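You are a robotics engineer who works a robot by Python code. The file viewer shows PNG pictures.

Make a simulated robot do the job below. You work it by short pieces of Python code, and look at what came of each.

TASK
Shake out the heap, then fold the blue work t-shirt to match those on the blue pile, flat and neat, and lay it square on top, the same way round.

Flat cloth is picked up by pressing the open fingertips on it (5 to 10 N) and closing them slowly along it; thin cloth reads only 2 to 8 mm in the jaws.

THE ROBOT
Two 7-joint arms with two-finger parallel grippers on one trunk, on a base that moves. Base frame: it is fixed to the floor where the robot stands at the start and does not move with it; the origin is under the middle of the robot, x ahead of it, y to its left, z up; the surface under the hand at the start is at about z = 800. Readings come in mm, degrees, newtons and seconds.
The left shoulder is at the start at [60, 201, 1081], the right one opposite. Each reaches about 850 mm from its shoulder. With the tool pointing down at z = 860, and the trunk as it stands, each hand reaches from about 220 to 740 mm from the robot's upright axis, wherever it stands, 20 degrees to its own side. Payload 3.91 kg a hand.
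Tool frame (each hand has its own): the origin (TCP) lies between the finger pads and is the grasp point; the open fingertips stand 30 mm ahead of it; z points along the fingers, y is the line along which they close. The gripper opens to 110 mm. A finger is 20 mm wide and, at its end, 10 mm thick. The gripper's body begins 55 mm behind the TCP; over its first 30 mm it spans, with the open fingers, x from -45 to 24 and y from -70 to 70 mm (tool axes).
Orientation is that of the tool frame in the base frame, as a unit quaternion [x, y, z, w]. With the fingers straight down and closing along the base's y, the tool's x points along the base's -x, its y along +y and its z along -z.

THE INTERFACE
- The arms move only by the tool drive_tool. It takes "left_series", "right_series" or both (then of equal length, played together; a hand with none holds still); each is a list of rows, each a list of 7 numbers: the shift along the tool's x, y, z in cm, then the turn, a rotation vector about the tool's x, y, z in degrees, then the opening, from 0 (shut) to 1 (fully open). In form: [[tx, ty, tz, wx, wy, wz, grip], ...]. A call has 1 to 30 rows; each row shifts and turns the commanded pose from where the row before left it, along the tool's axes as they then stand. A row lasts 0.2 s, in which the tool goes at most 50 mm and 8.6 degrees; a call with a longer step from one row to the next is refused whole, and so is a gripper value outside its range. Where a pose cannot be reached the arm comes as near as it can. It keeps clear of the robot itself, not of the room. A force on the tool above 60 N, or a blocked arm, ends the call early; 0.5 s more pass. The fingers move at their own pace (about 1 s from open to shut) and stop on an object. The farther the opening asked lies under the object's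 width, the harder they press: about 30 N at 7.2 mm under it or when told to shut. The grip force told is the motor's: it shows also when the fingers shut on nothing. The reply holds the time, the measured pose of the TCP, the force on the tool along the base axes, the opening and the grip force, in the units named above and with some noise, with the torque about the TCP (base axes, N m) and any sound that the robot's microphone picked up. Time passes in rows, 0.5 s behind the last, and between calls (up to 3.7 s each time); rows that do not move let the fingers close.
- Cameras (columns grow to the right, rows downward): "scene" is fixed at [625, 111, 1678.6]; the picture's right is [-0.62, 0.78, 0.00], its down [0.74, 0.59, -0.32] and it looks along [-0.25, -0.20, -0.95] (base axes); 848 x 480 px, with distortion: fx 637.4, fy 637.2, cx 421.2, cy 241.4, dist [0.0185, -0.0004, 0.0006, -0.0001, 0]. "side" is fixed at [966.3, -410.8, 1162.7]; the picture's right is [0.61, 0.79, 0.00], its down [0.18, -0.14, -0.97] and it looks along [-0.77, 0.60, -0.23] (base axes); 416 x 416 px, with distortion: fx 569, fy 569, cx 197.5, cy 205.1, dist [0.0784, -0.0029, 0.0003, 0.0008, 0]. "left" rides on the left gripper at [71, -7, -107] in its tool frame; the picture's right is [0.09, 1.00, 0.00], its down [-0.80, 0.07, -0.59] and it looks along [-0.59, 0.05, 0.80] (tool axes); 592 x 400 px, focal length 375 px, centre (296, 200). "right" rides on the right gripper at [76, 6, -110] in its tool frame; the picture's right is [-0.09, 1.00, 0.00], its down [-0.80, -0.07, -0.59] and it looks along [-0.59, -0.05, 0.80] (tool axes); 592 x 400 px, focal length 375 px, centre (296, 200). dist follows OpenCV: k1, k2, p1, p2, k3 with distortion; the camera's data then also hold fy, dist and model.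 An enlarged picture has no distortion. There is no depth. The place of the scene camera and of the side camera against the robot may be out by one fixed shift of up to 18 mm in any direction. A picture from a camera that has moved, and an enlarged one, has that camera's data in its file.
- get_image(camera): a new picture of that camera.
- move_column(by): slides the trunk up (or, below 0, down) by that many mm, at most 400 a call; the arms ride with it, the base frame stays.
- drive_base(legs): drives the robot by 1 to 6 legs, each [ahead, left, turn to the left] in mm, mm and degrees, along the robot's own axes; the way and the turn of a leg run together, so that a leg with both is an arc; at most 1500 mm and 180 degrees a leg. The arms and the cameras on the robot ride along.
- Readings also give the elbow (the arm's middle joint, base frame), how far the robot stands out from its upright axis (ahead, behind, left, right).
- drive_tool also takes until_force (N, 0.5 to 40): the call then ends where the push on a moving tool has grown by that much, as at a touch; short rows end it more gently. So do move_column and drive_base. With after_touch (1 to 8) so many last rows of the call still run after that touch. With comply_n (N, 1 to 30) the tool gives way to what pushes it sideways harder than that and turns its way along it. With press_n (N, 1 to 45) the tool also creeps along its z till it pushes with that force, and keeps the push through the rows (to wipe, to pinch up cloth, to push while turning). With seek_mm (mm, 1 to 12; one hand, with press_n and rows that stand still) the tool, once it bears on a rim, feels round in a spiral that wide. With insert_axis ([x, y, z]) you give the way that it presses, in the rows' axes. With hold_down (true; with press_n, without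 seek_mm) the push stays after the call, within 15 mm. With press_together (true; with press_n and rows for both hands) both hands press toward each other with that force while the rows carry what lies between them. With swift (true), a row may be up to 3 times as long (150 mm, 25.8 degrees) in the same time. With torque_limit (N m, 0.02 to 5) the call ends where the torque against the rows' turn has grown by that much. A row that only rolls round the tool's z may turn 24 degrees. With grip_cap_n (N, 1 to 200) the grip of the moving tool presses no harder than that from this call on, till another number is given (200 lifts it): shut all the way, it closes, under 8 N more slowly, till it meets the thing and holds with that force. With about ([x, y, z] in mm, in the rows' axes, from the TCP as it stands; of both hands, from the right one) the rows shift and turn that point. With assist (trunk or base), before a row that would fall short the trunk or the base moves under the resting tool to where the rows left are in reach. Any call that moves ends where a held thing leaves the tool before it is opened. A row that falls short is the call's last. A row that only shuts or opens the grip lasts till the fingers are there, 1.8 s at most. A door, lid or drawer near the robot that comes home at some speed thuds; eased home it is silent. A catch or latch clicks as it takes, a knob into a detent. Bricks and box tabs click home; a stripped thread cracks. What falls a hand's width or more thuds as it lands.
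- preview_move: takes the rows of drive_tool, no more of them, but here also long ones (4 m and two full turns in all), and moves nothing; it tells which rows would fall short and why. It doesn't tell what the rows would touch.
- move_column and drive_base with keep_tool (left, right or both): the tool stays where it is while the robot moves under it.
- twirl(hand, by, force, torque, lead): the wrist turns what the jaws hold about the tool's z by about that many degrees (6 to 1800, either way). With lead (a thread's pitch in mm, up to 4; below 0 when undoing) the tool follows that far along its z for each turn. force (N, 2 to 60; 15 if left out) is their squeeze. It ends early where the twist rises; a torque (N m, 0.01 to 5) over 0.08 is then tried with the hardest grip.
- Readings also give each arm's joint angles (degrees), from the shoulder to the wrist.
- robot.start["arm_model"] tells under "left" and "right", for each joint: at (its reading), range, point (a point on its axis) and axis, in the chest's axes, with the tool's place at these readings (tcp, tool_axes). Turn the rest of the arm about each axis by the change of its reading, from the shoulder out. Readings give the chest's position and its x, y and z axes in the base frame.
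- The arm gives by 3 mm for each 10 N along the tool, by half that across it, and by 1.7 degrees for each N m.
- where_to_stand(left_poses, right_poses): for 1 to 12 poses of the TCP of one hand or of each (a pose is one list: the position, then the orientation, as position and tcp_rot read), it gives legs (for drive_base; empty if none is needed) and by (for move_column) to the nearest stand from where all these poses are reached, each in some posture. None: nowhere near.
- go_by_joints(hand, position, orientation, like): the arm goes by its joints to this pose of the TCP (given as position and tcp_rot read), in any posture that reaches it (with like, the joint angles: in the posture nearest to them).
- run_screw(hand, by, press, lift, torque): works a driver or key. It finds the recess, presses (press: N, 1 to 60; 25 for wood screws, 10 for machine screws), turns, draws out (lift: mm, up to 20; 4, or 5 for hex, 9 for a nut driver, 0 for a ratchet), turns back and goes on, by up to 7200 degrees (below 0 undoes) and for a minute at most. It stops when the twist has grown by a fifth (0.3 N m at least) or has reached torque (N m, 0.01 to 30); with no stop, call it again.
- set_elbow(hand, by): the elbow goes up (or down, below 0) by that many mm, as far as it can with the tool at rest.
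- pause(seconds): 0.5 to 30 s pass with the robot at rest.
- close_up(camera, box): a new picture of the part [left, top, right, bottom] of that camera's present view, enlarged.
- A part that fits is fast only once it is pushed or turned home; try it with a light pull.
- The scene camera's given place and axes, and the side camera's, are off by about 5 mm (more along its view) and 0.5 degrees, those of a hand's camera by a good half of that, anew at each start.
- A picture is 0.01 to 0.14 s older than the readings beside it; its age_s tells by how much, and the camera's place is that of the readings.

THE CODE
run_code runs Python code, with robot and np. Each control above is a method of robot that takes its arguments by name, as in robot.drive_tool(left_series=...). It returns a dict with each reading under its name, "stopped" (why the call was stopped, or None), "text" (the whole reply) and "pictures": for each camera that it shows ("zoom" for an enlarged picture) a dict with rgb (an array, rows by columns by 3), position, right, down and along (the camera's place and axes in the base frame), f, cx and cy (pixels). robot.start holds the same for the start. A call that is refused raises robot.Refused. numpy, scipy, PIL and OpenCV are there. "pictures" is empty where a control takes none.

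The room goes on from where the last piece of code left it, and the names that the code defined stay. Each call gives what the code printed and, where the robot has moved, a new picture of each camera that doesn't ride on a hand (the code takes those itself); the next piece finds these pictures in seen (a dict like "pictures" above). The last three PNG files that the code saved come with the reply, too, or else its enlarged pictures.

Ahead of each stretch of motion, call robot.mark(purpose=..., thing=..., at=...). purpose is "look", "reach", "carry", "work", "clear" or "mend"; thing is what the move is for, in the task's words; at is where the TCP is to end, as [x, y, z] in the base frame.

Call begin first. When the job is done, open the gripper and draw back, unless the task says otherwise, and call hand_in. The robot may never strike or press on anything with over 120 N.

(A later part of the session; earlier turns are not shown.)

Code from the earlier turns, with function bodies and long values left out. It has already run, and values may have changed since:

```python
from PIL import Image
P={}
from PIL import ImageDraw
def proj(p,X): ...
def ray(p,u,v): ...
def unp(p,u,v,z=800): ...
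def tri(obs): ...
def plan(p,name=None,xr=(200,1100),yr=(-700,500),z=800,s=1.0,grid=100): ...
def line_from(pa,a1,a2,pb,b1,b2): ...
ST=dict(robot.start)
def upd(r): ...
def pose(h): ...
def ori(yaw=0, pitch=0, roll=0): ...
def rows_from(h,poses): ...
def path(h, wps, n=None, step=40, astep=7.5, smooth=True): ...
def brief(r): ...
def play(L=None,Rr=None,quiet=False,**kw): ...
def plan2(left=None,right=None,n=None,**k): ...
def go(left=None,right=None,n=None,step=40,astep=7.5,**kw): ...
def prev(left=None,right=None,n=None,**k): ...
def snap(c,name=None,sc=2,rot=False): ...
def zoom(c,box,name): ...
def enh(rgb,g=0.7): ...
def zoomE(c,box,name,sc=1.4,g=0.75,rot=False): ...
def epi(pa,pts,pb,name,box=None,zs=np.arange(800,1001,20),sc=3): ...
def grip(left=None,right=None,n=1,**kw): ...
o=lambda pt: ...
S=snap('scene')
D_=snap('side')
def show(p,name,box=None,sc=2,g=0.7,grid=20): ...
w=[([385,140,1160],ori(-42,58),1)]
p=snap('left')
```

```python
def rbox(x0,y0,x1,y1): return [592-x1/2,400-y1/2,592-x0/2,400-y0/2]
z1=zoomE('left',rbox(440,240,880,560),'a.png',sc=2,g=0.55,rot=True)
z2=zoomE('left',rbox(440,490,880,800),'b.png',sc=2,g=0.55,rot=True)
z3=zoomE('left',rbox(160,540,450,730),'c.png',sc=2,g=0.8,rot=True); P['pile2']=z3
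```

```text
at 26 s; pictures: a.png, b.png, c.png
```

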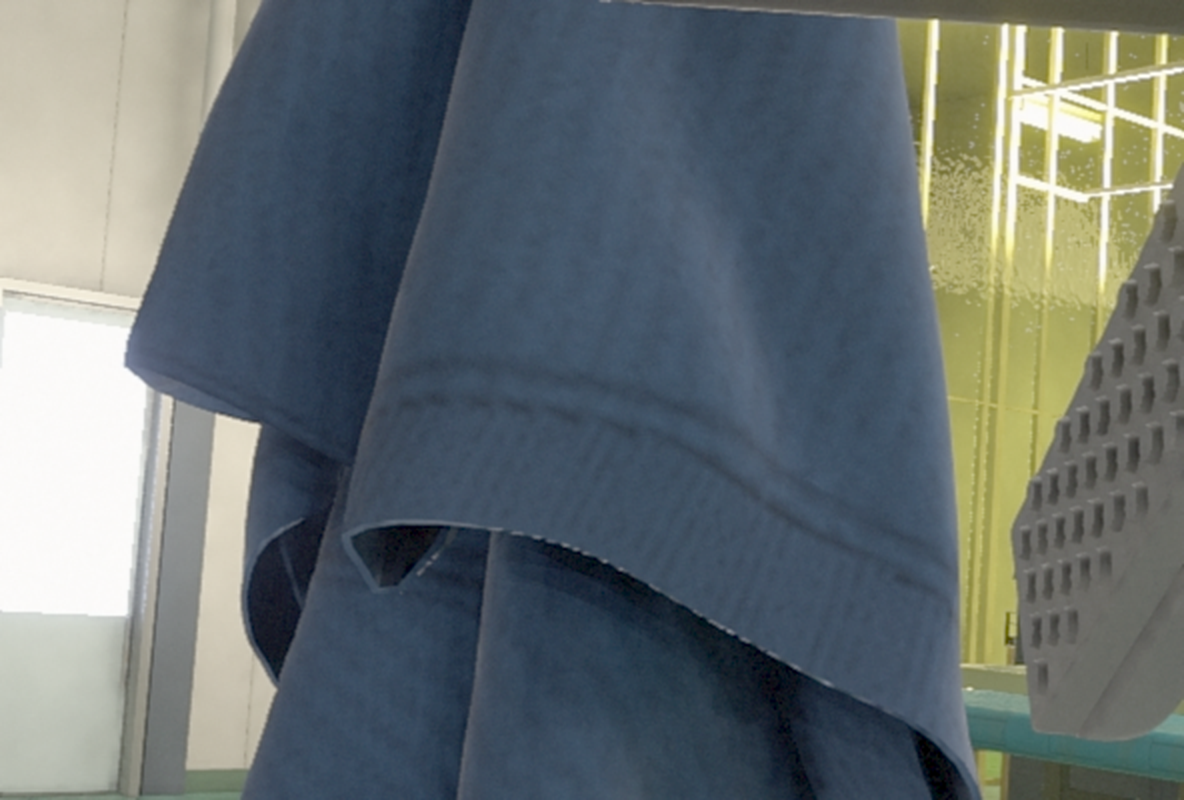

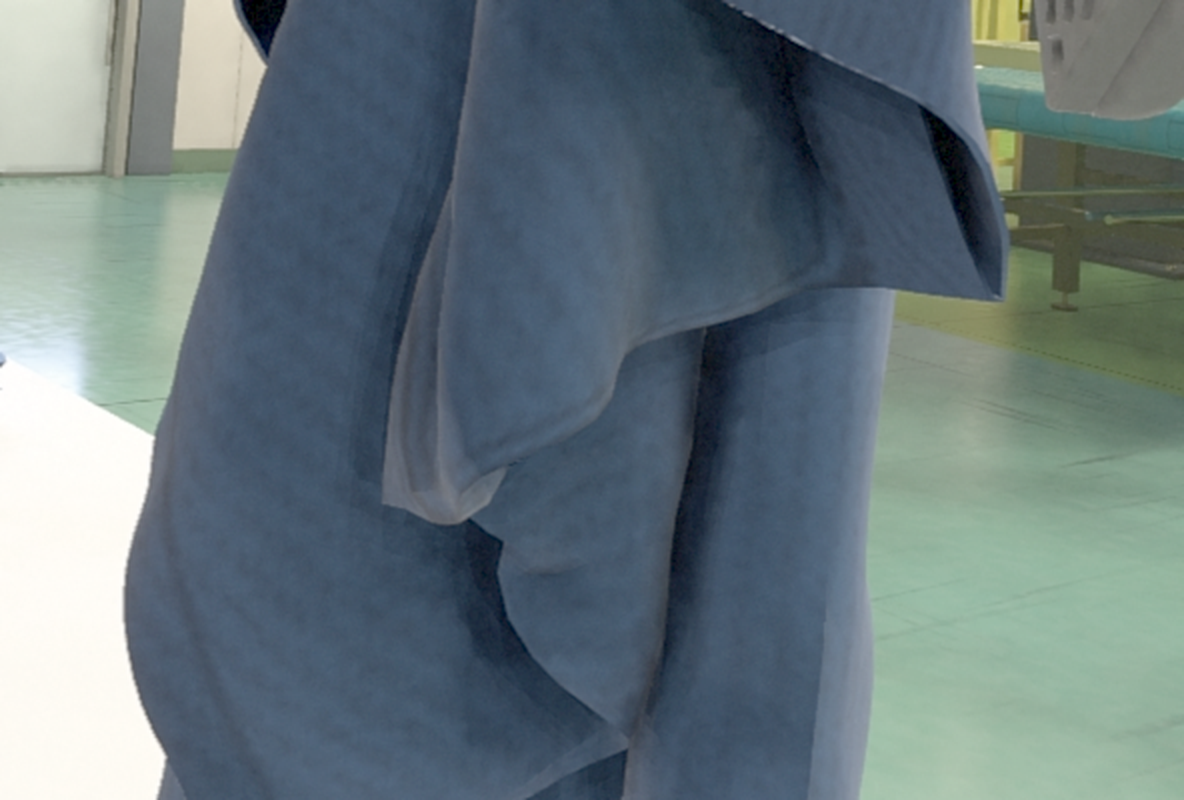

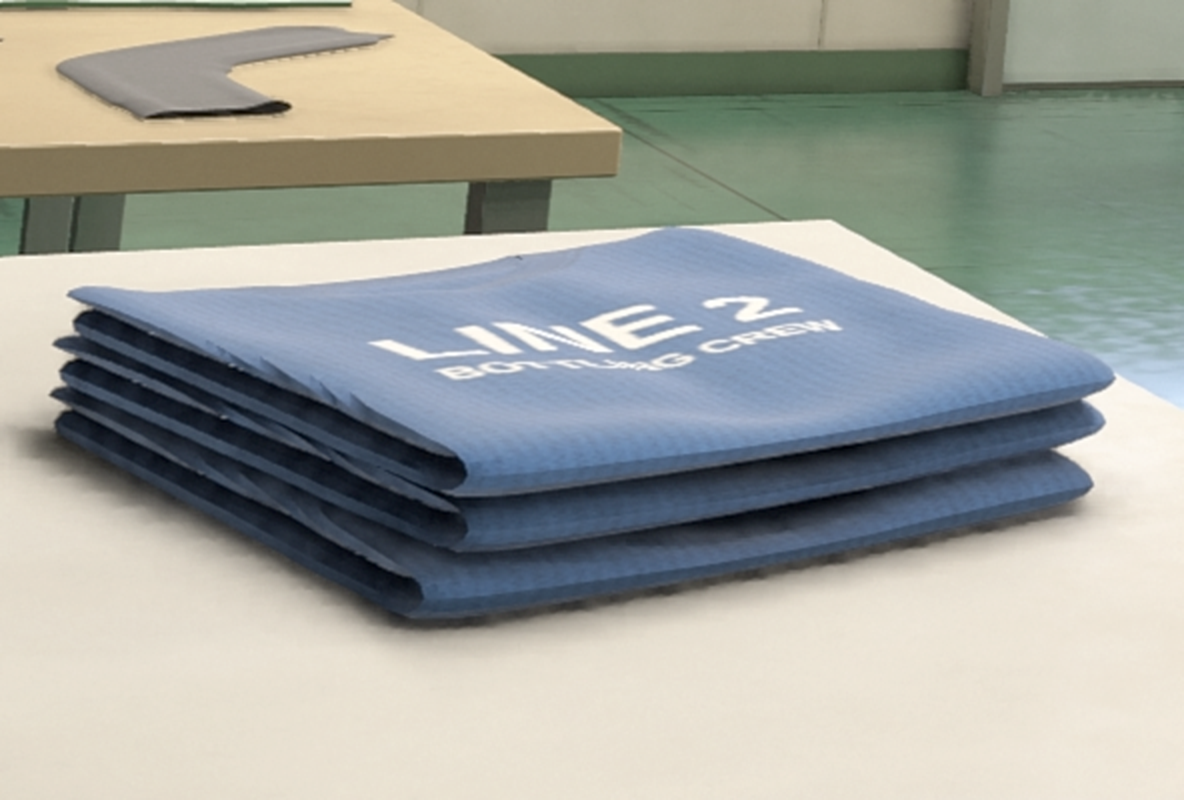

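```python
def zp(z,x,y,sc=2,rot=True):
    H,W=z['rgb'].shape[:2]; u,v=(x+0.5)/sc-0.5,(y+0.5)/sc-0.5
    if rot: u,v=W-1-u,H-1-v
    return (z,u,v)
S=snap('scene'); D_=snap('side')
zs=zoomE('scene',[300,260,470,380],'a.png',g=0.5)
pts=[zp(z1,128,365)[1:],zp(z1,250,420)[1:],zp(z1,345,462)[1:],zp(z1,345,540)[1:],zp(z1,245,600)[1:]]
I=Image.open('a.png'); D=ImageDraw.Draw(I)
for (u,v),c in zip(pts,['red','yellow','lime','magenta','cyan']):
    d=ray(z1,u,v); X=[z1['position']+d*t for t in np.arange(220,421,20)]
    q=np.array([proj(zs,x) for x in X])*1.4; D.line([tuple(a) for a in q],fill=c)
    for a,t in zip(q,np.arange(220,421,20)): D.ellipse([a[0]-2,a[1]-2,a[0]+2,a[1]+2],fill=c); D.text((a[0]+3,a[1]+3),str(t),fill=c)
    print(c,np.round(z1['position']+d*300),np.round(d,3))
I.save('a.png')
```

```text
red [ 534.   75. 1174.] [ 0.862 -0.5    0.08 ]
yellow [ 524.   57. 1167.] [ 0.828 -0.558  0.057]
lime [ 515.   45. 1161.] [ 0.799 -0.6    0.038]
magenta [ 515.   44. 1149.] [ 0.797 -0.603 -0.003]
cyan [ 524.   56. 1138.] [ 0.826 -0.562 -0.038]
at 26 s; pictures: a.png
```

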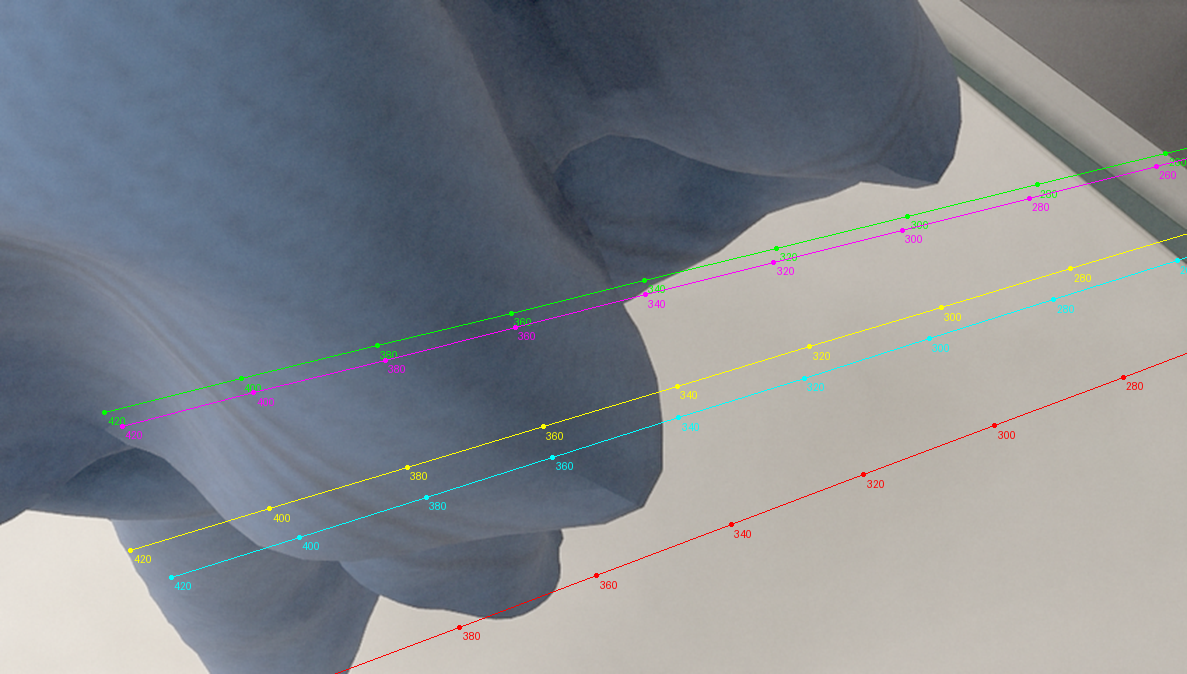

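```python
def tips(h):
    p,r=pose(h); g=ST[h+'_finger_gap']/2
    return [p+r.apply([sx,sy*(g+t),30]) for sy in(-1,1) for sx in(-10,10) for t in (0,10)]
def overlay(z,X,name,sc=1.4,g=0.7,rot=False,lab=None):
    I=Image.fromarray(enh(z['rgb'],g)); W,H=I.size; I=I.resize((int(W*sc),int(H*sc)),Image.LANCZOS)
    if rot: I=I.rotate(180)
    D=ImageDraw.Draw(I)
    for i,x in enumerate(X):
        a=(proj(z,x)+0.5)*sc-0.5
        if rot: a=np.array([W*sc-1,H*sc-1])-a
        D.ellipse([a[0]-3,a[1]-3,a[0]+3,a[1]+3],fill='red')
        if lab: D.text((a[0]+4,a[1]),str(lab[i]),fill='yellow')
    I.save(name)
zf=robot.close_up(camera='scene',box=[510,170,720,345])['pictures']['zoom']
overlay(zf,tips('left'),'a.png')
for q in [(645,505),(662,400),(625,305),(560,190),(560,528),(340,560),(200,480),(938,183),(770,212)]:
    print(q,np.round(unp(*zp(zs,*q,sc=1.4,rot=False),1172)))
print(tri([zp(z1,128,365),zp(zs,645,505,1.4,False)]))
print(tri([zp(z1,345,540),zp(zs,938,183,1.4,False)]))
```

```text
(645, 505) [ 574.   43. 1172.]
(662, 400) [ 561.   35. 1172.]
(625, 305) [ 553.   22. 1172.]
(560, 190) [ 546.    4. 1172.]
(560, 528) [ 584.   35. 1172.]
(340, 560) [ 606.   14. 1172.]
(200, 480) [ 610.   -9. 1172.]
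(938, 183) [ 511.   46. 1172.]
(770, 212) [ 530.   30. 1172.]
(array([ 576.03872053,   46.47489797, 1178.20976509]), [array([-9.1,  0.8]), array([ 6. , 16.6])])
(array([ 507.65842076,   45.75678883, 1149.31535589]), [array([-8.8,  1.5]), array([ 3.4, 13. ])])
at 26 s; pictures: a.png
```

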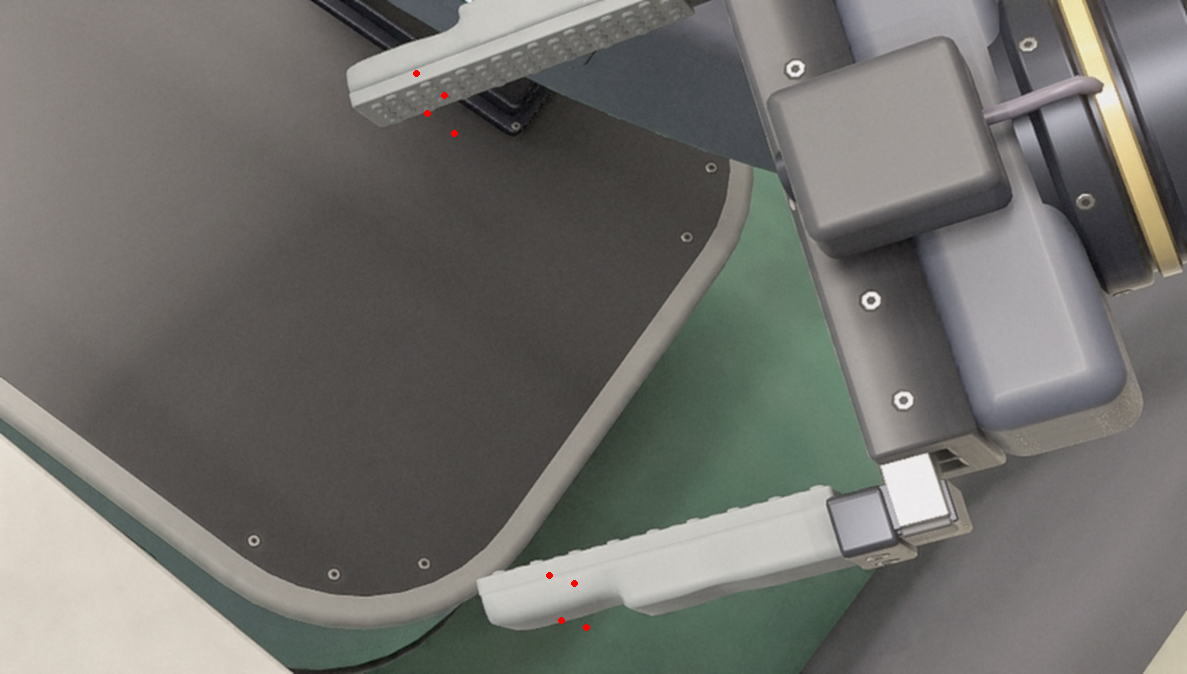

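```python
SOFF=np.array([-11.,11.5,0])
def fixp(c,p):
    if c=='scene' and not p.get('fixed'):
        p=dict(p); p['position']=p['position']+SOFF; p['fixed']=True
    return p
def snap(c,name=None,sc=2,rot=False,g=0.75):
    p=fixp(c,robot.get_image(camera=c)['pictures'][c]); P[c]=p
    if name:
        I=Image.fromarray(enh(p['rgb'],g)); I=I.resize((int(I.size[0]*sc),int(I.size[1]*sc)),Image.LANCZOS)
        if rot: I=I.rotate(180)
        I.save(name)
    return p
def zoomE(c,box,name,sc=1.4,g=0.75,rot=False):
    z=fixp(c,robot.close_up(camera=c,box=[float(b) for b in box])['pictures']['zoom'])
    if name:
        I=Image.fromarray(enh(z['rgb'],g)); I=I.resize((int(I.size[0]*sc),int(I.size[1]*sc)),Image.LANCZOS)
        if rot: I=I.rotate(180)
        I.save(name)
    return z
zw=zoomE('left',rbox(0,200,440,500),'a.png',sc=2,g=0.6,rot=True)
zw2=zoomE('side',[0,0,140,140],'b.png',sc=2,g=0.8)
pr=snap('right','c.png',rot=True)
```

```text
at 26 s; pictures: a.png, b.png, c.png
```

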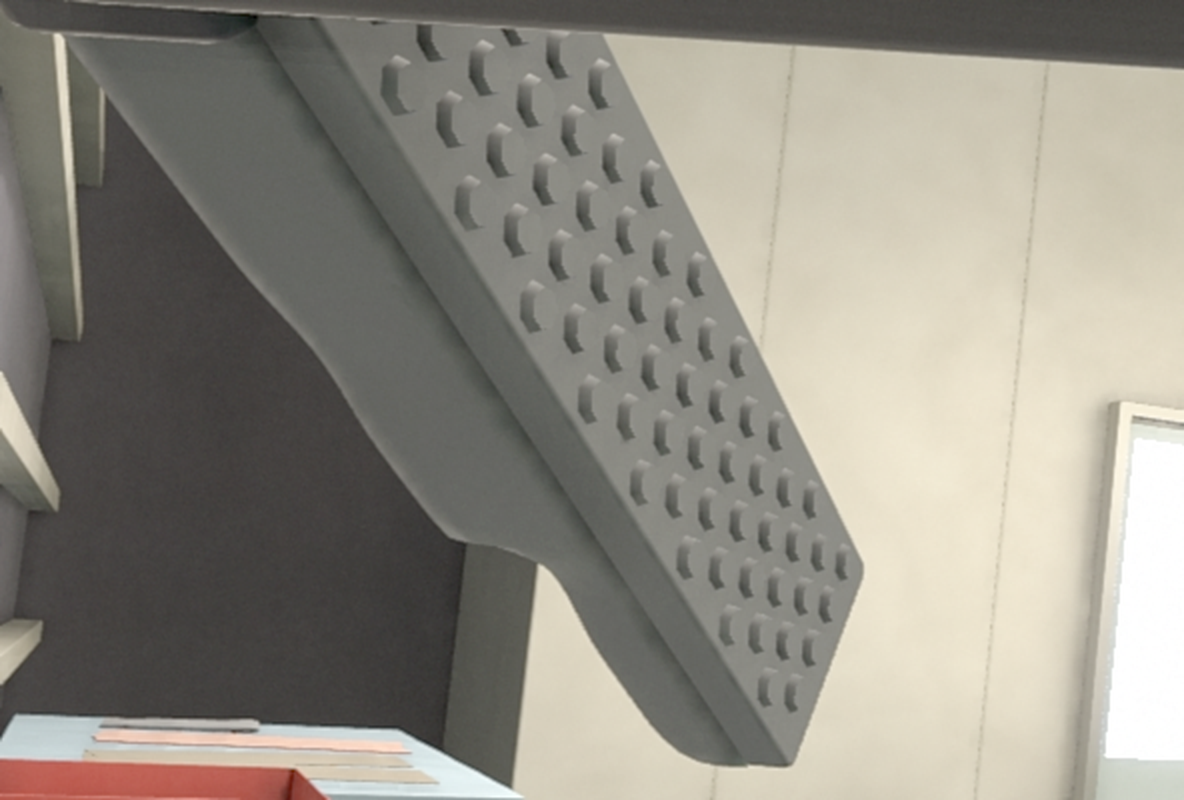

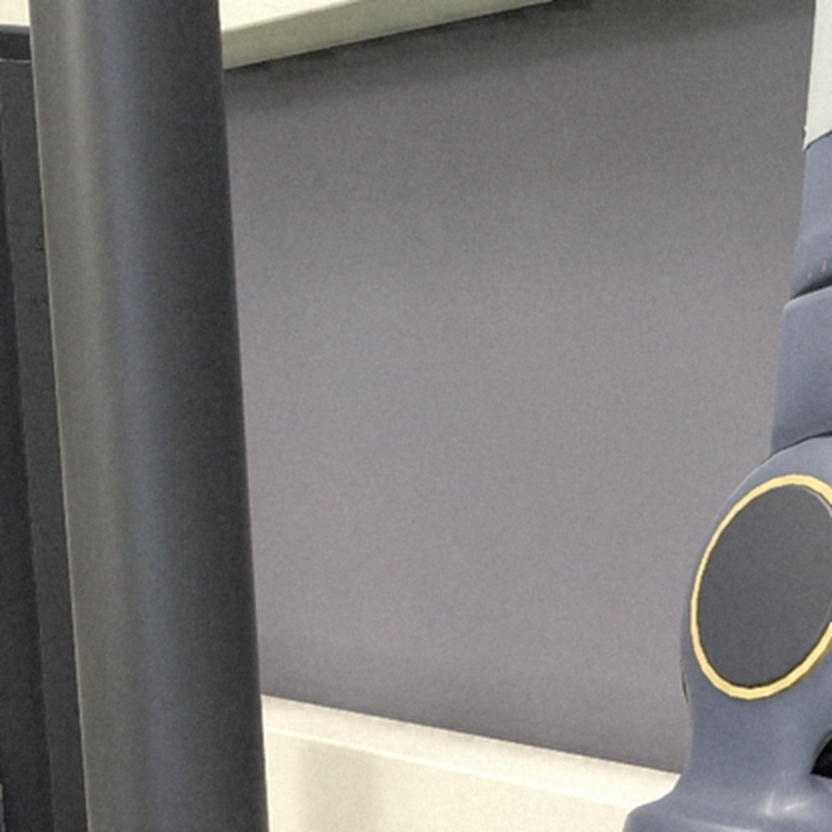

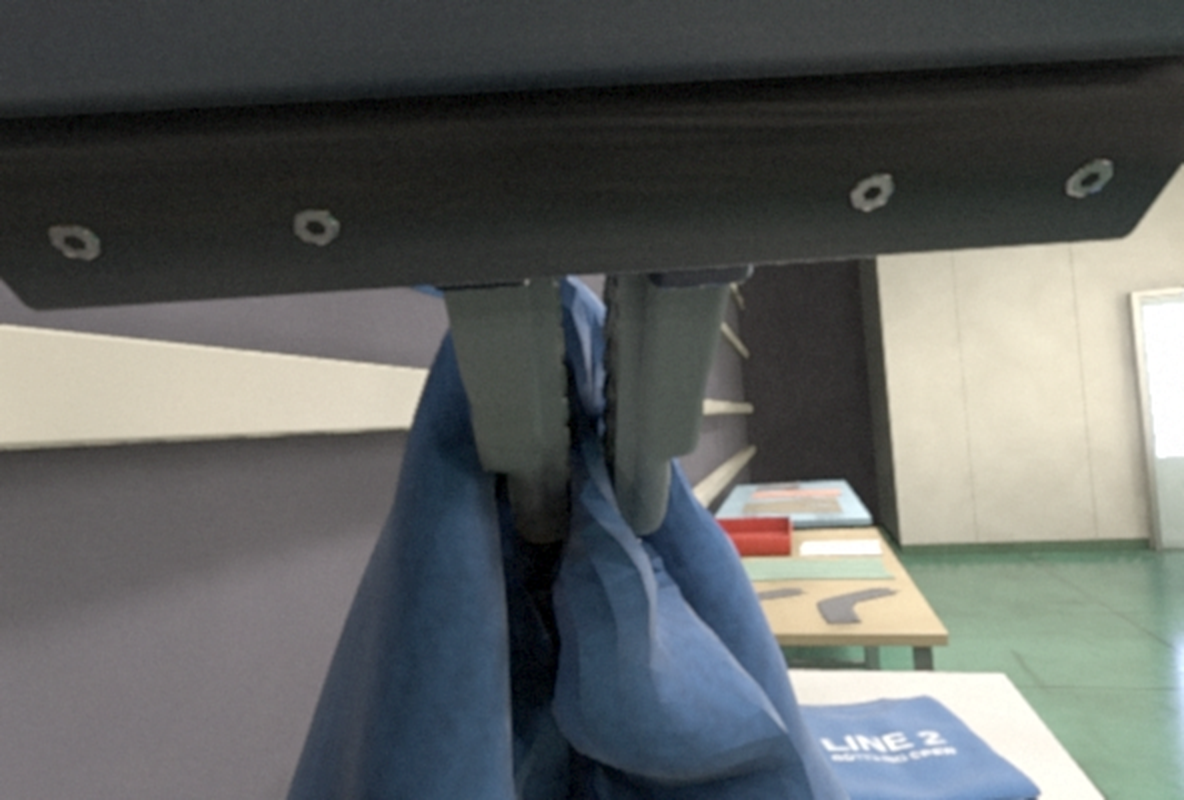

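```python
print(ST['stands out'],ST['robot x, y, heading'],ST['chest position'])
pr0=pose('right')
robot.mark(purpose='carry',thing='blue work t-shirt (away from the wall rail)',at=[497,-180,1340])
r=upd(robot.drive_base(legs=[[-5,-130,0]])); brief(r)
print(ST['stands out'],ST['robot x, y, heading'],ST['chest position'])
```

```text
[530.0, 290.0, 360.0, 370.0] [0.2, 0.9, -0.0] [1.0, 0.2, 1081.0]
t 27.1 stop=None
 left p=[ 379.5   10.  1160.4] z=[ 0.63 -0.57 -0.53] y=[ 0.67  0.74 -0.  ] F=[-0.1, 0.2, 0.5] gap=110.0 j=[10, -16, 11, 130, 47, 31, -82] el=[-35.0, 167.0, 1392.0]
 right p=[ 497.1 -179.8 1339.9] z=[ 0.8   0.21 -0.57] y=[-0.26  0.97 -0.01] F=[-0.6, -0.1, -1.4] gap=7.0 j=[-31, 8, 10, 85, -44, 50, 33] el=[98.0, -424.0, 1404.0]
[530.0, 290.0, 360.0, 370.0] [-1.0, -134.0, 0.0] [-3.5, -130.1, 1081.0]
at 27 s; pictures: scene, side
```

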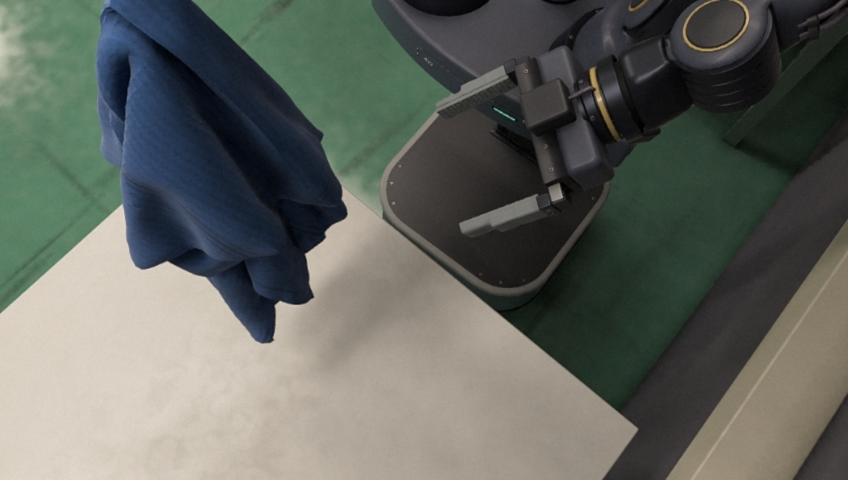

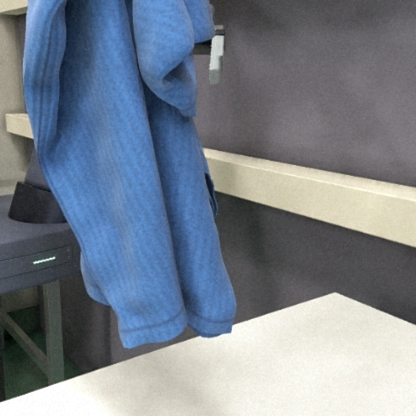

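```python
gL=ori(-78,108)
tipL=np.array([562,-75,1177.])
pre=tipL-gL.apply([0,0,1])*95+[0,0,3]
w=[([450,40,1155],ori(-58,80),0.7),(pre,gL,0.55)]
prev(left=w+[(tipL,gL,0.55)])
robot.mark(purpose='reach',thing='blue work t-shirt (right shoulder)',at=tipL.tolist())
go(left=w,step=30)
print(ST['stands out'])
```

```text
every row is in reach
t 33.4 stop=None
 left p=[ 543.5   11.5 1151.4] z=[ 0.19 -0.93  0.31] y=[0.98 0.2  0.  ] F=[-0.6, 0.4, 0.5] gap=60.2 j=[15, 41, -1, 88, 86, 92, -134] el=[272.0, 210.0, 1300.0]
 right p=[ 497.  -181.5 1339.9] z=[ 0.8   0.21 -0.57] y=[-0.26  0.97 -0.  ] F=[-0.6, -0.1, -1.5] gap=7.0 j=[-31, 8, 10, 85, -44, 50, 33] el=[97.0, -424.0, 1404.0]
[590.0, 290.0, 400.0, 370.0]
at 34 s; pictures: scene, side
```

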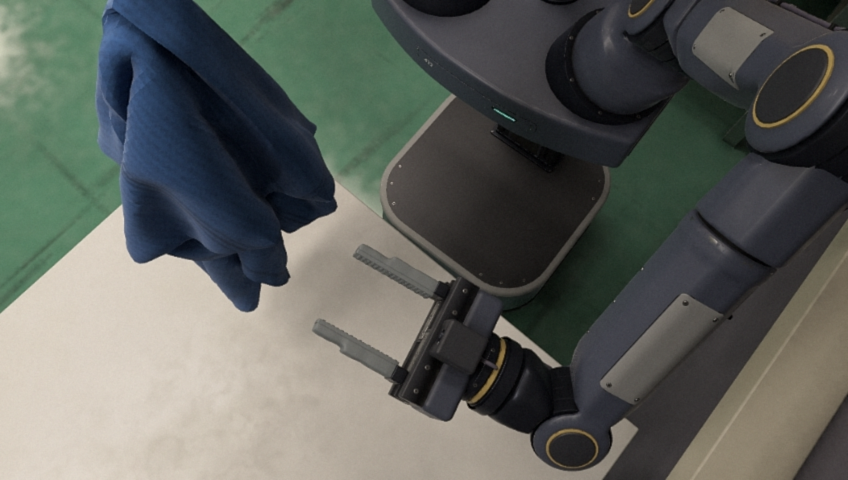

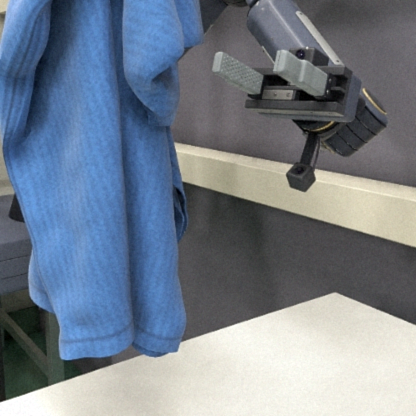

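```python
pl=snap('left'); overlay(pl,[tipL],'a.png',sc=2,g=0.6,rot=True)
zs=zoomE('scene',[190,170,420,300],None); overlay(zs,[tipL]+tips('left'),'b.png',g=0.55)
```

```text
at 34 s; pictures: a.png, b.png
```

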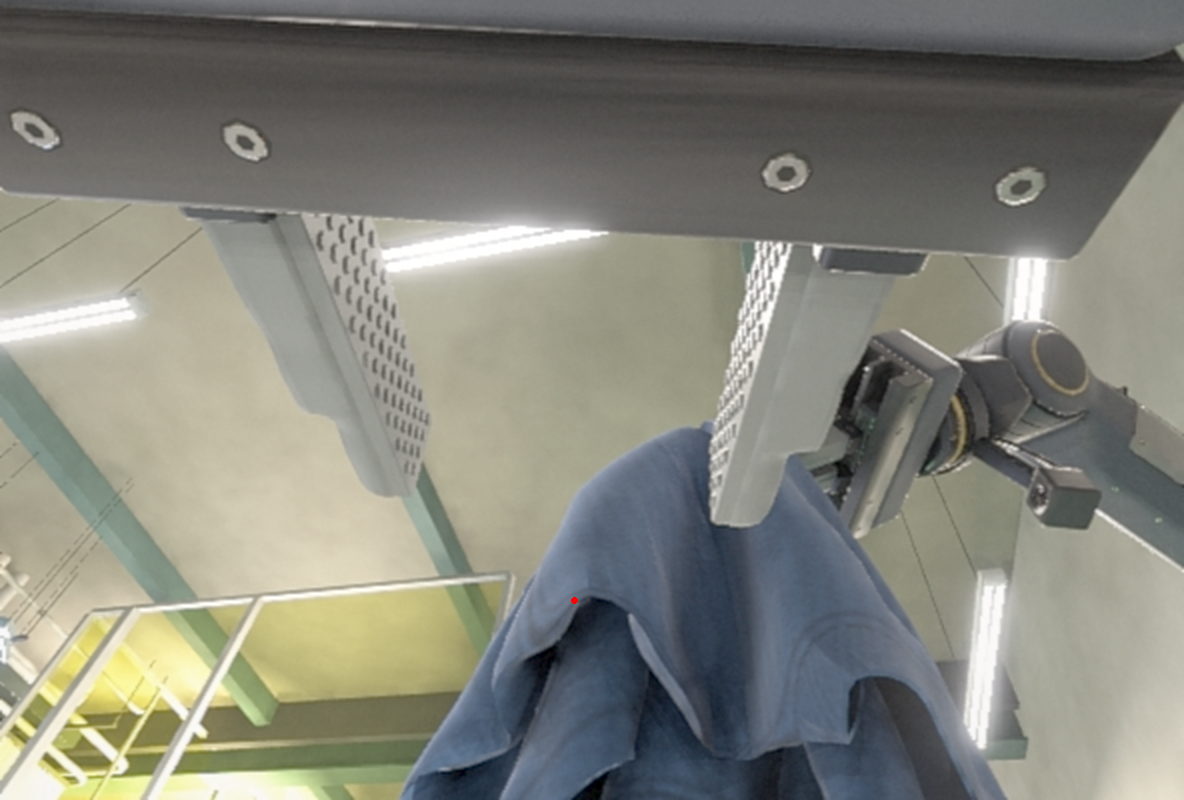

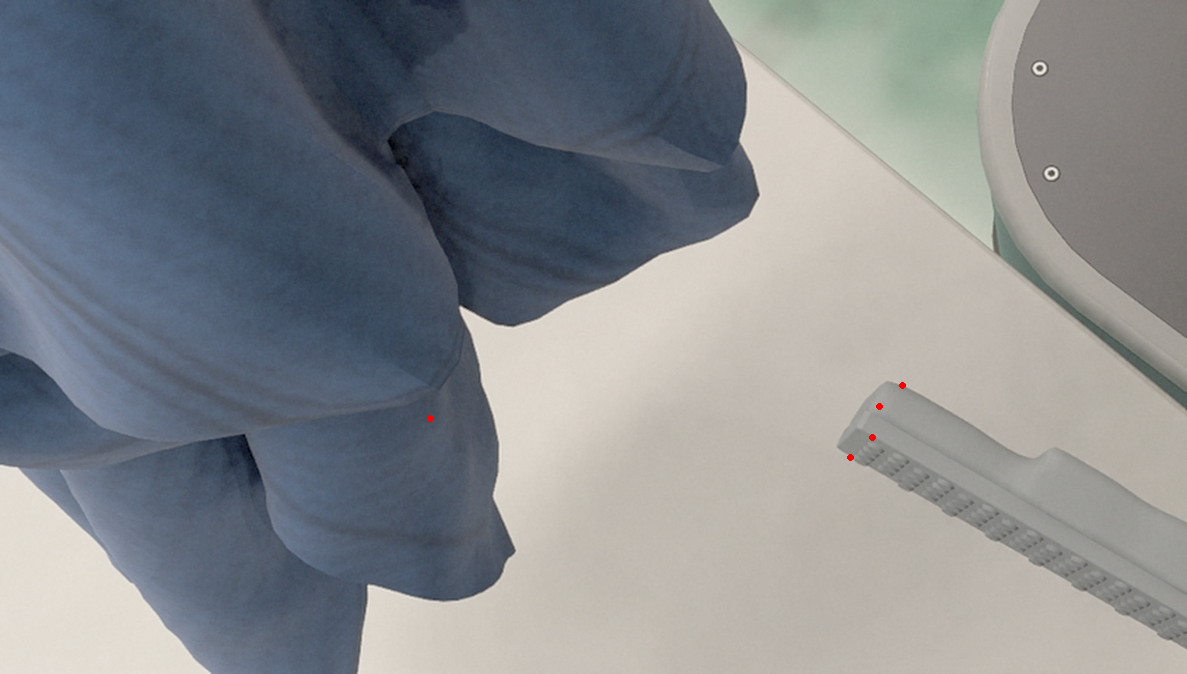

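```python
zl=zoomE('left',rbox(420,500,860,800),'a.png',sc=2,g=0.55,rot=True)
print(tri([zp(pl,592,596),zp(zs,438,388,1.4,False)]))
```

```text
(array([ 557.5423711 ,  -76.5524629 , 1179.43343187]), [array([0.2, 0. ]), array([ 0.5, -0.3])])
at 34 s; pictures: a.png
```

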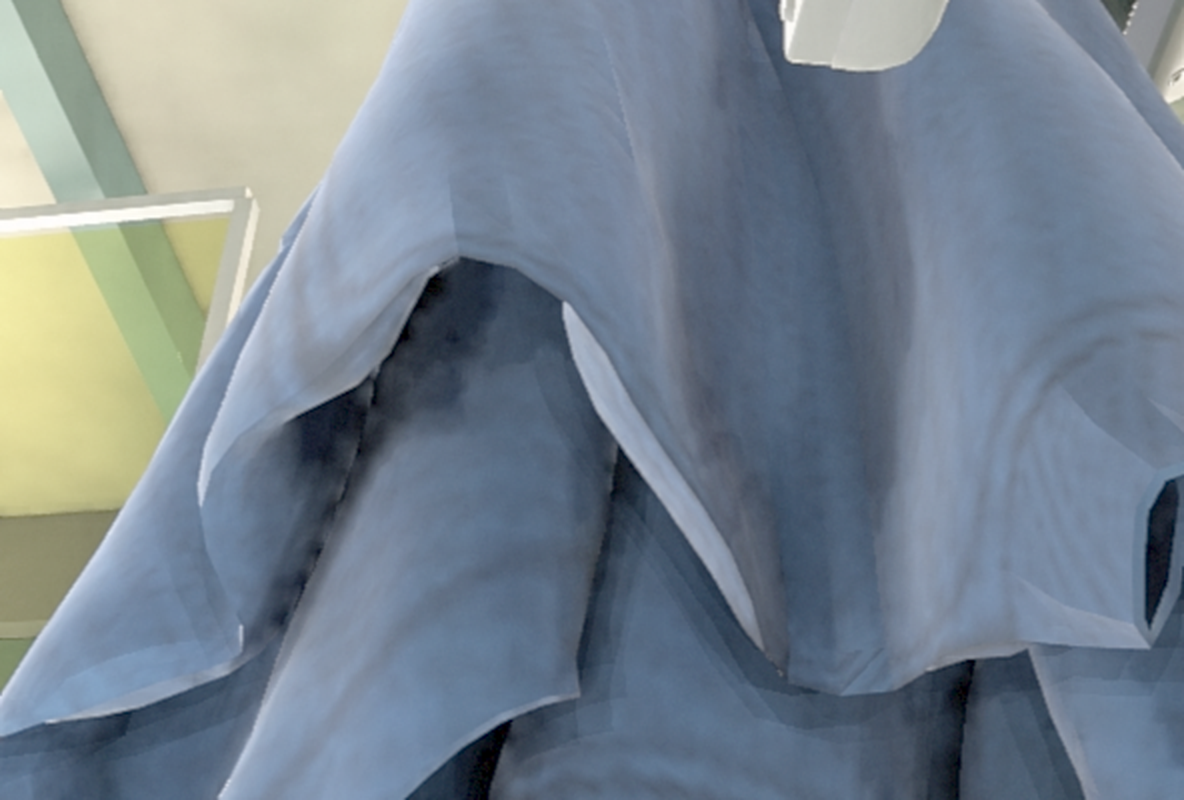

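```python
go(left=[([557,-80,1185],gL,0.55)],step=25,quiet=True)
grip(left=0)
pl=snap('left','a.png',rot=True,g=0.6)
```

```text
t 38.2 stop=None
 left p=[ 557.8  -79.9 1185.1] z=[ 0.2  -0.93  0.31] y=[ 0.98  0.21 -0.01] F=[-0.6, -0.2, 0.7] gap=4.5 j=[6, 41, 4, 89, 92, 80, -134] el=[276.0, 178.0, 1313.0]
 right p=[ 496.9 -181.9 1339.9] z=[ 0.8   0.21 -0.57] y=[-0.26  0.97 -0.  ] F=[-0.4, -0.1, -1.5] gap=7.0 j=[-31, 8, 10, 85, -44, 50, 33] el=[97.0, -424.0, 1404.0]
at 38 s; pictures: scene, side, a.png
```

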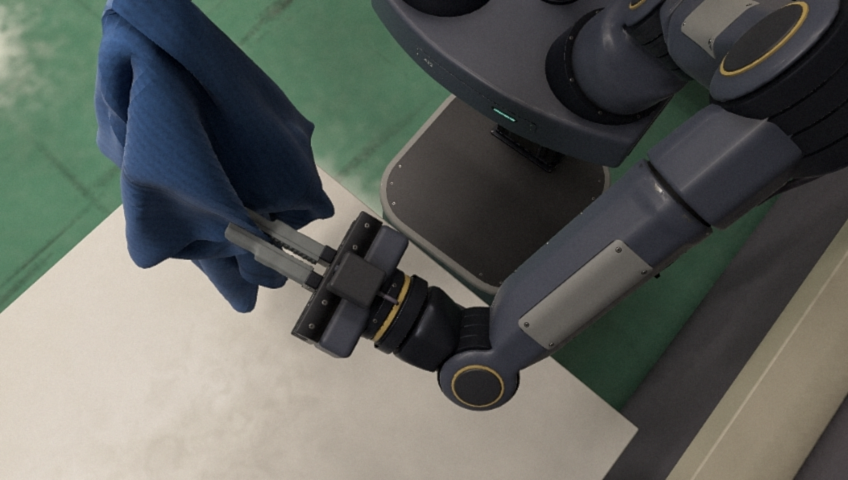

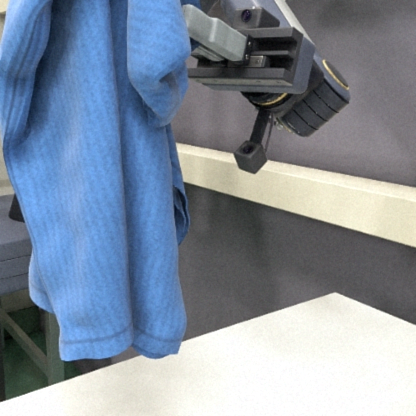

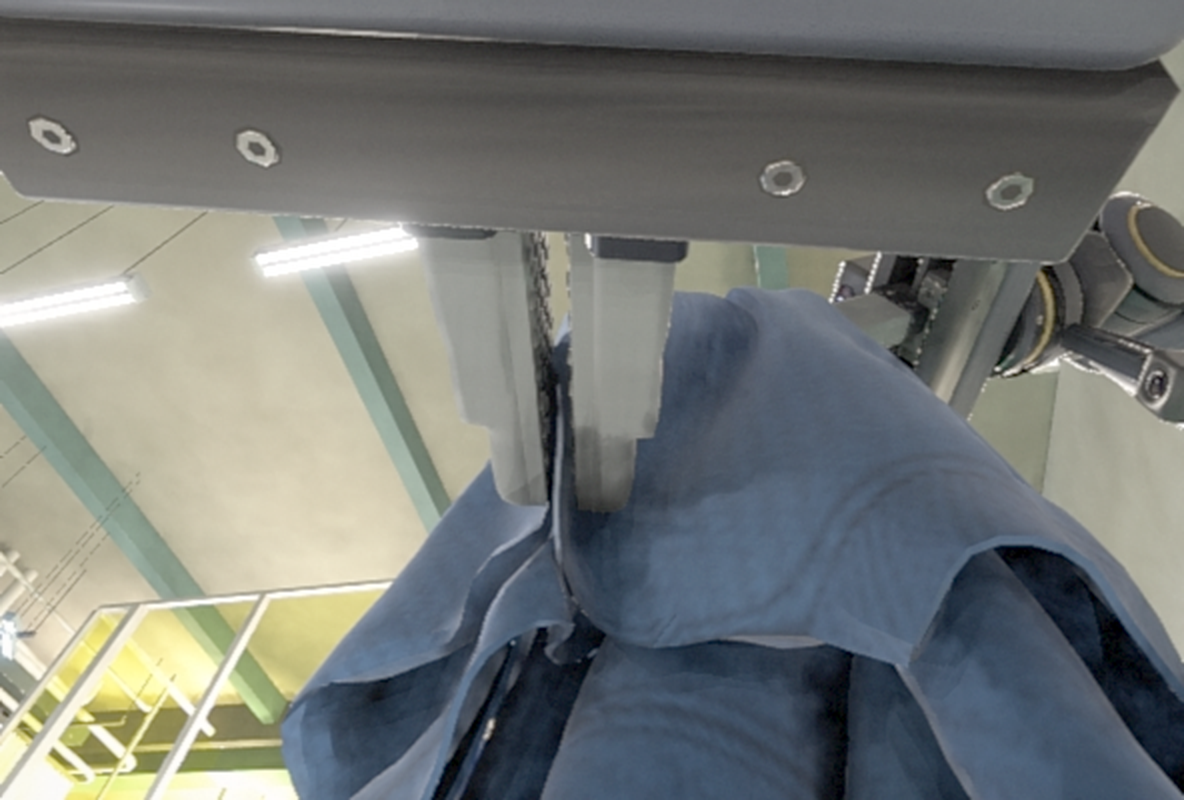

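```python
wl=[([557,-75,1230],ori(-72,100),0),([550,-60,1350],ori(-50,75),0),([530,-70,1480],ori(-22,52),0)]
wr=[([440,-215,1365],ori(22,55),0.6),([360,-330,1300],ori(42,55),0.8),([365,-350,1190],ori(50,55),0.8)]
prev(left=wl,right=wr)
robot.mark(purpose='work',thing='blue work t-shirt (hang it by one shoulder)',at=[530,-70,1480])
grip(right=0.6)
go(left=wl,right=wr,step=32)
```

```text
every row is in reach
t 39.6 stop=None
 left p=[ 557.8  -79.8 1185. ] z=[ 0.2  -0.93  0.31] y=[ 0.98  0.21 -0.01] F=[-0.6, 0.0, 0.5] gap=4.5 j=[6, 41, 4, 90, 92, 80, -134] el=[276.0, 178.0, 1313.0]
 right p=[ 496.6 -182.2 1339.6] z=[ 0.8   0.21 -0.57] y=[-0.26  0.97 -0.  ] F=[-0.5, -0.3, -1.4] gap=66.4 j=[-31, 8, 10, 86, -44, 50, 33] el=[96.0, -425.0, 1404.0]
t 43.4 stop=None
 left p=[ 527.9  -69.5 1480.1] z=[ 0.73 -0.3  -0.61] y=[ 0.37  0.93 -0.  ] F=[0.3, 0.0, -1.4] gap=4.5 j=[-48, 25, -23, 35, -10, 78, -1] el=[151.0, 74.0, 1405.0]
 right p=[ 365.6 -350.  1190.9] z=[ 0.53  0.63 -0.57] y=[-0.76  0.65  0.  ] F=[-0.6, -0.5, 0.0] gap=87.9 j=[-44, -26, -41, 118, 9, 48, -59] el=[-50.0, -532.0, 1333.0]
at 44 s; pictures: scene, side
```

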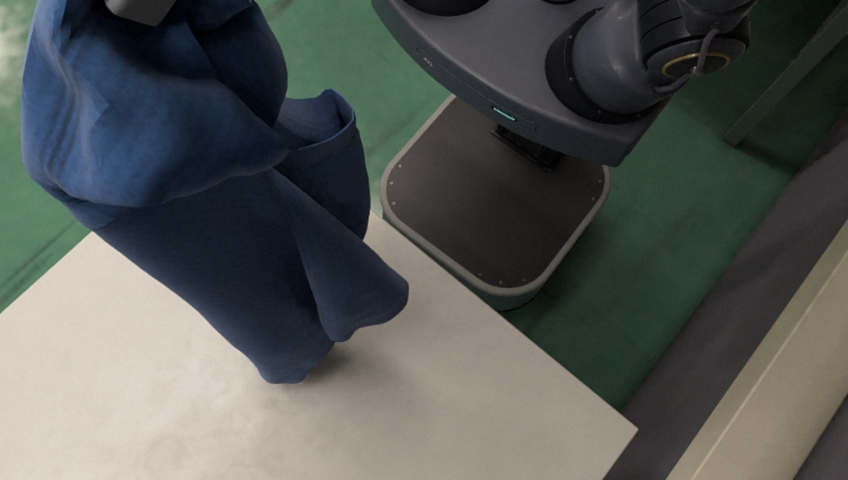

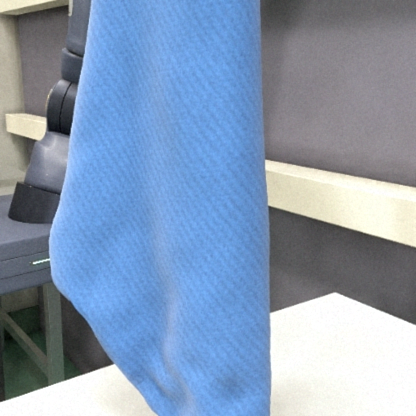

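```python
S=snap('scene','a.png',sc=1.4,g=0.55); D_=snap('side','b.png',g=1); pr=snap('right','c.png',rot=True,g=0.6)
```

```text
at 47 s; pictures: a.png, b.png, c.png
```

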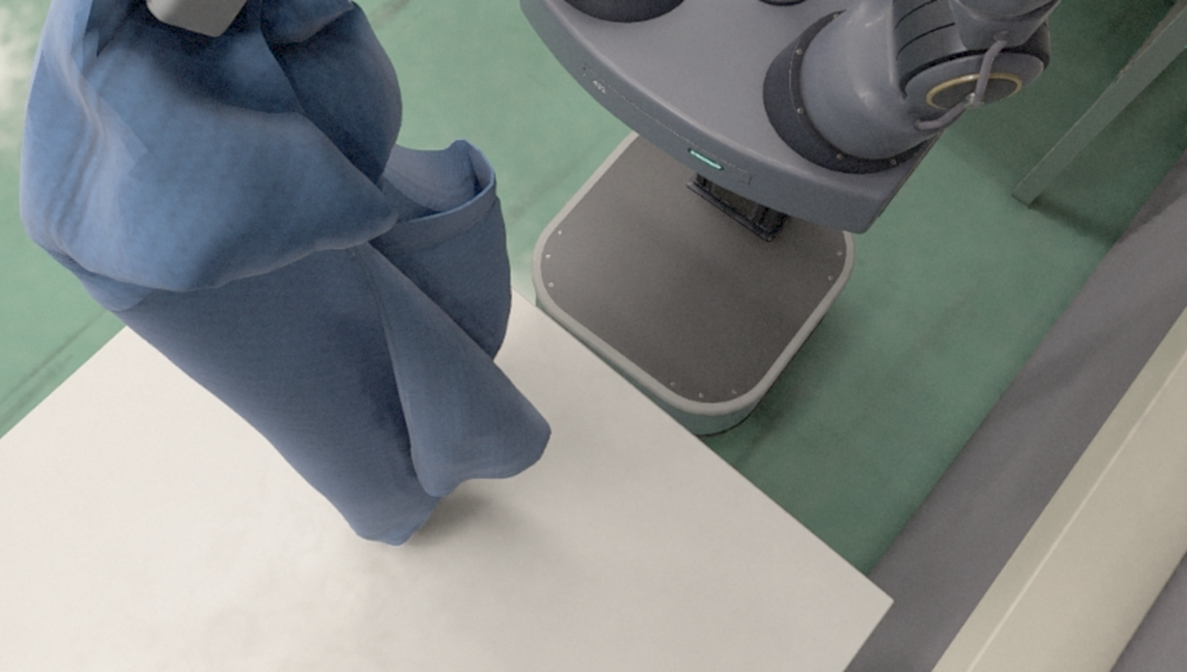

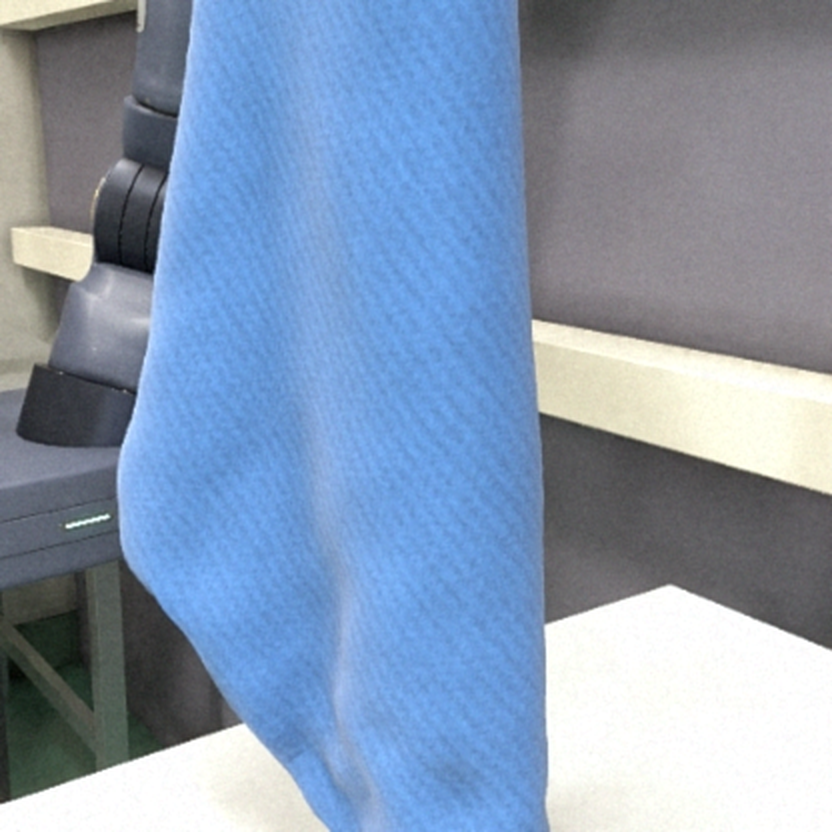

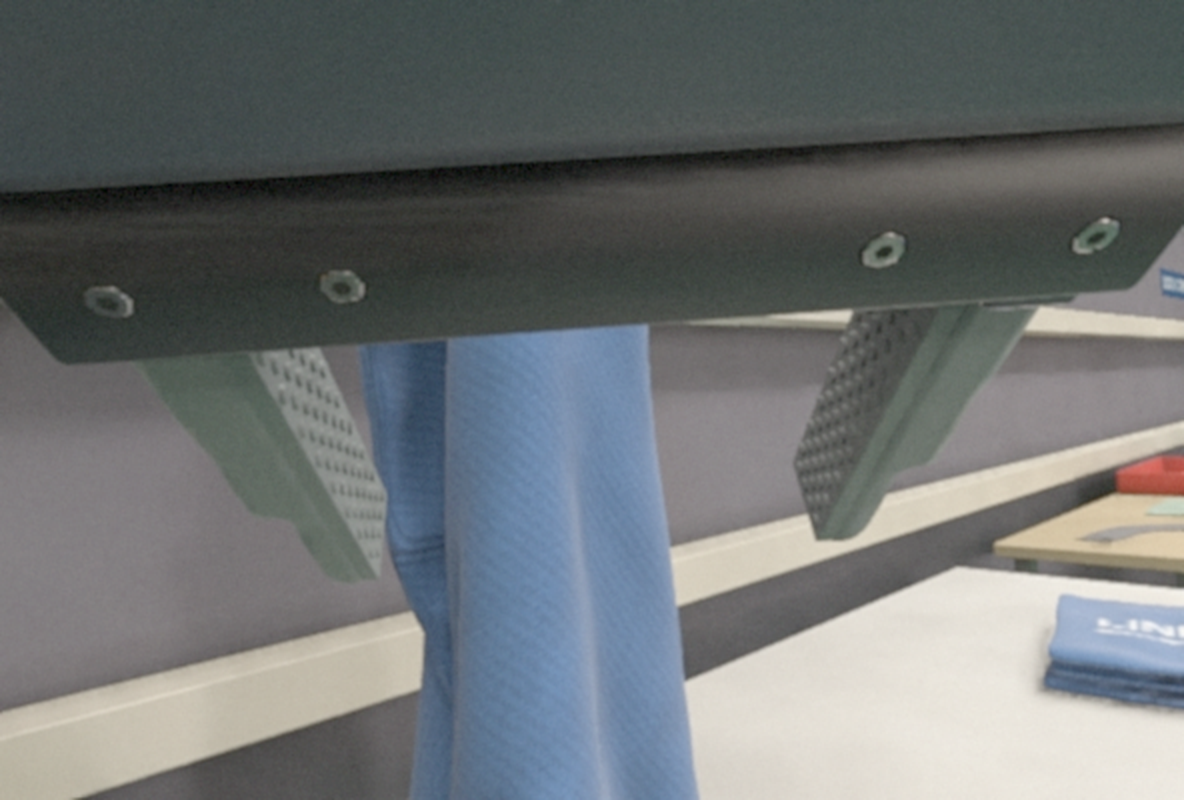

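```python
zr=zoomE('right',rbox(220,320,680,660),'a.png',sc=2,g=0.6,rot=True)
zs=zoomE('scene',[190,70,470,270],'b.png',g=0.5)
pl=snap('left','c.png',rot=True,g=0.6)
```

```text
at 47 s; pictures: a.png, b.png, c.png
```

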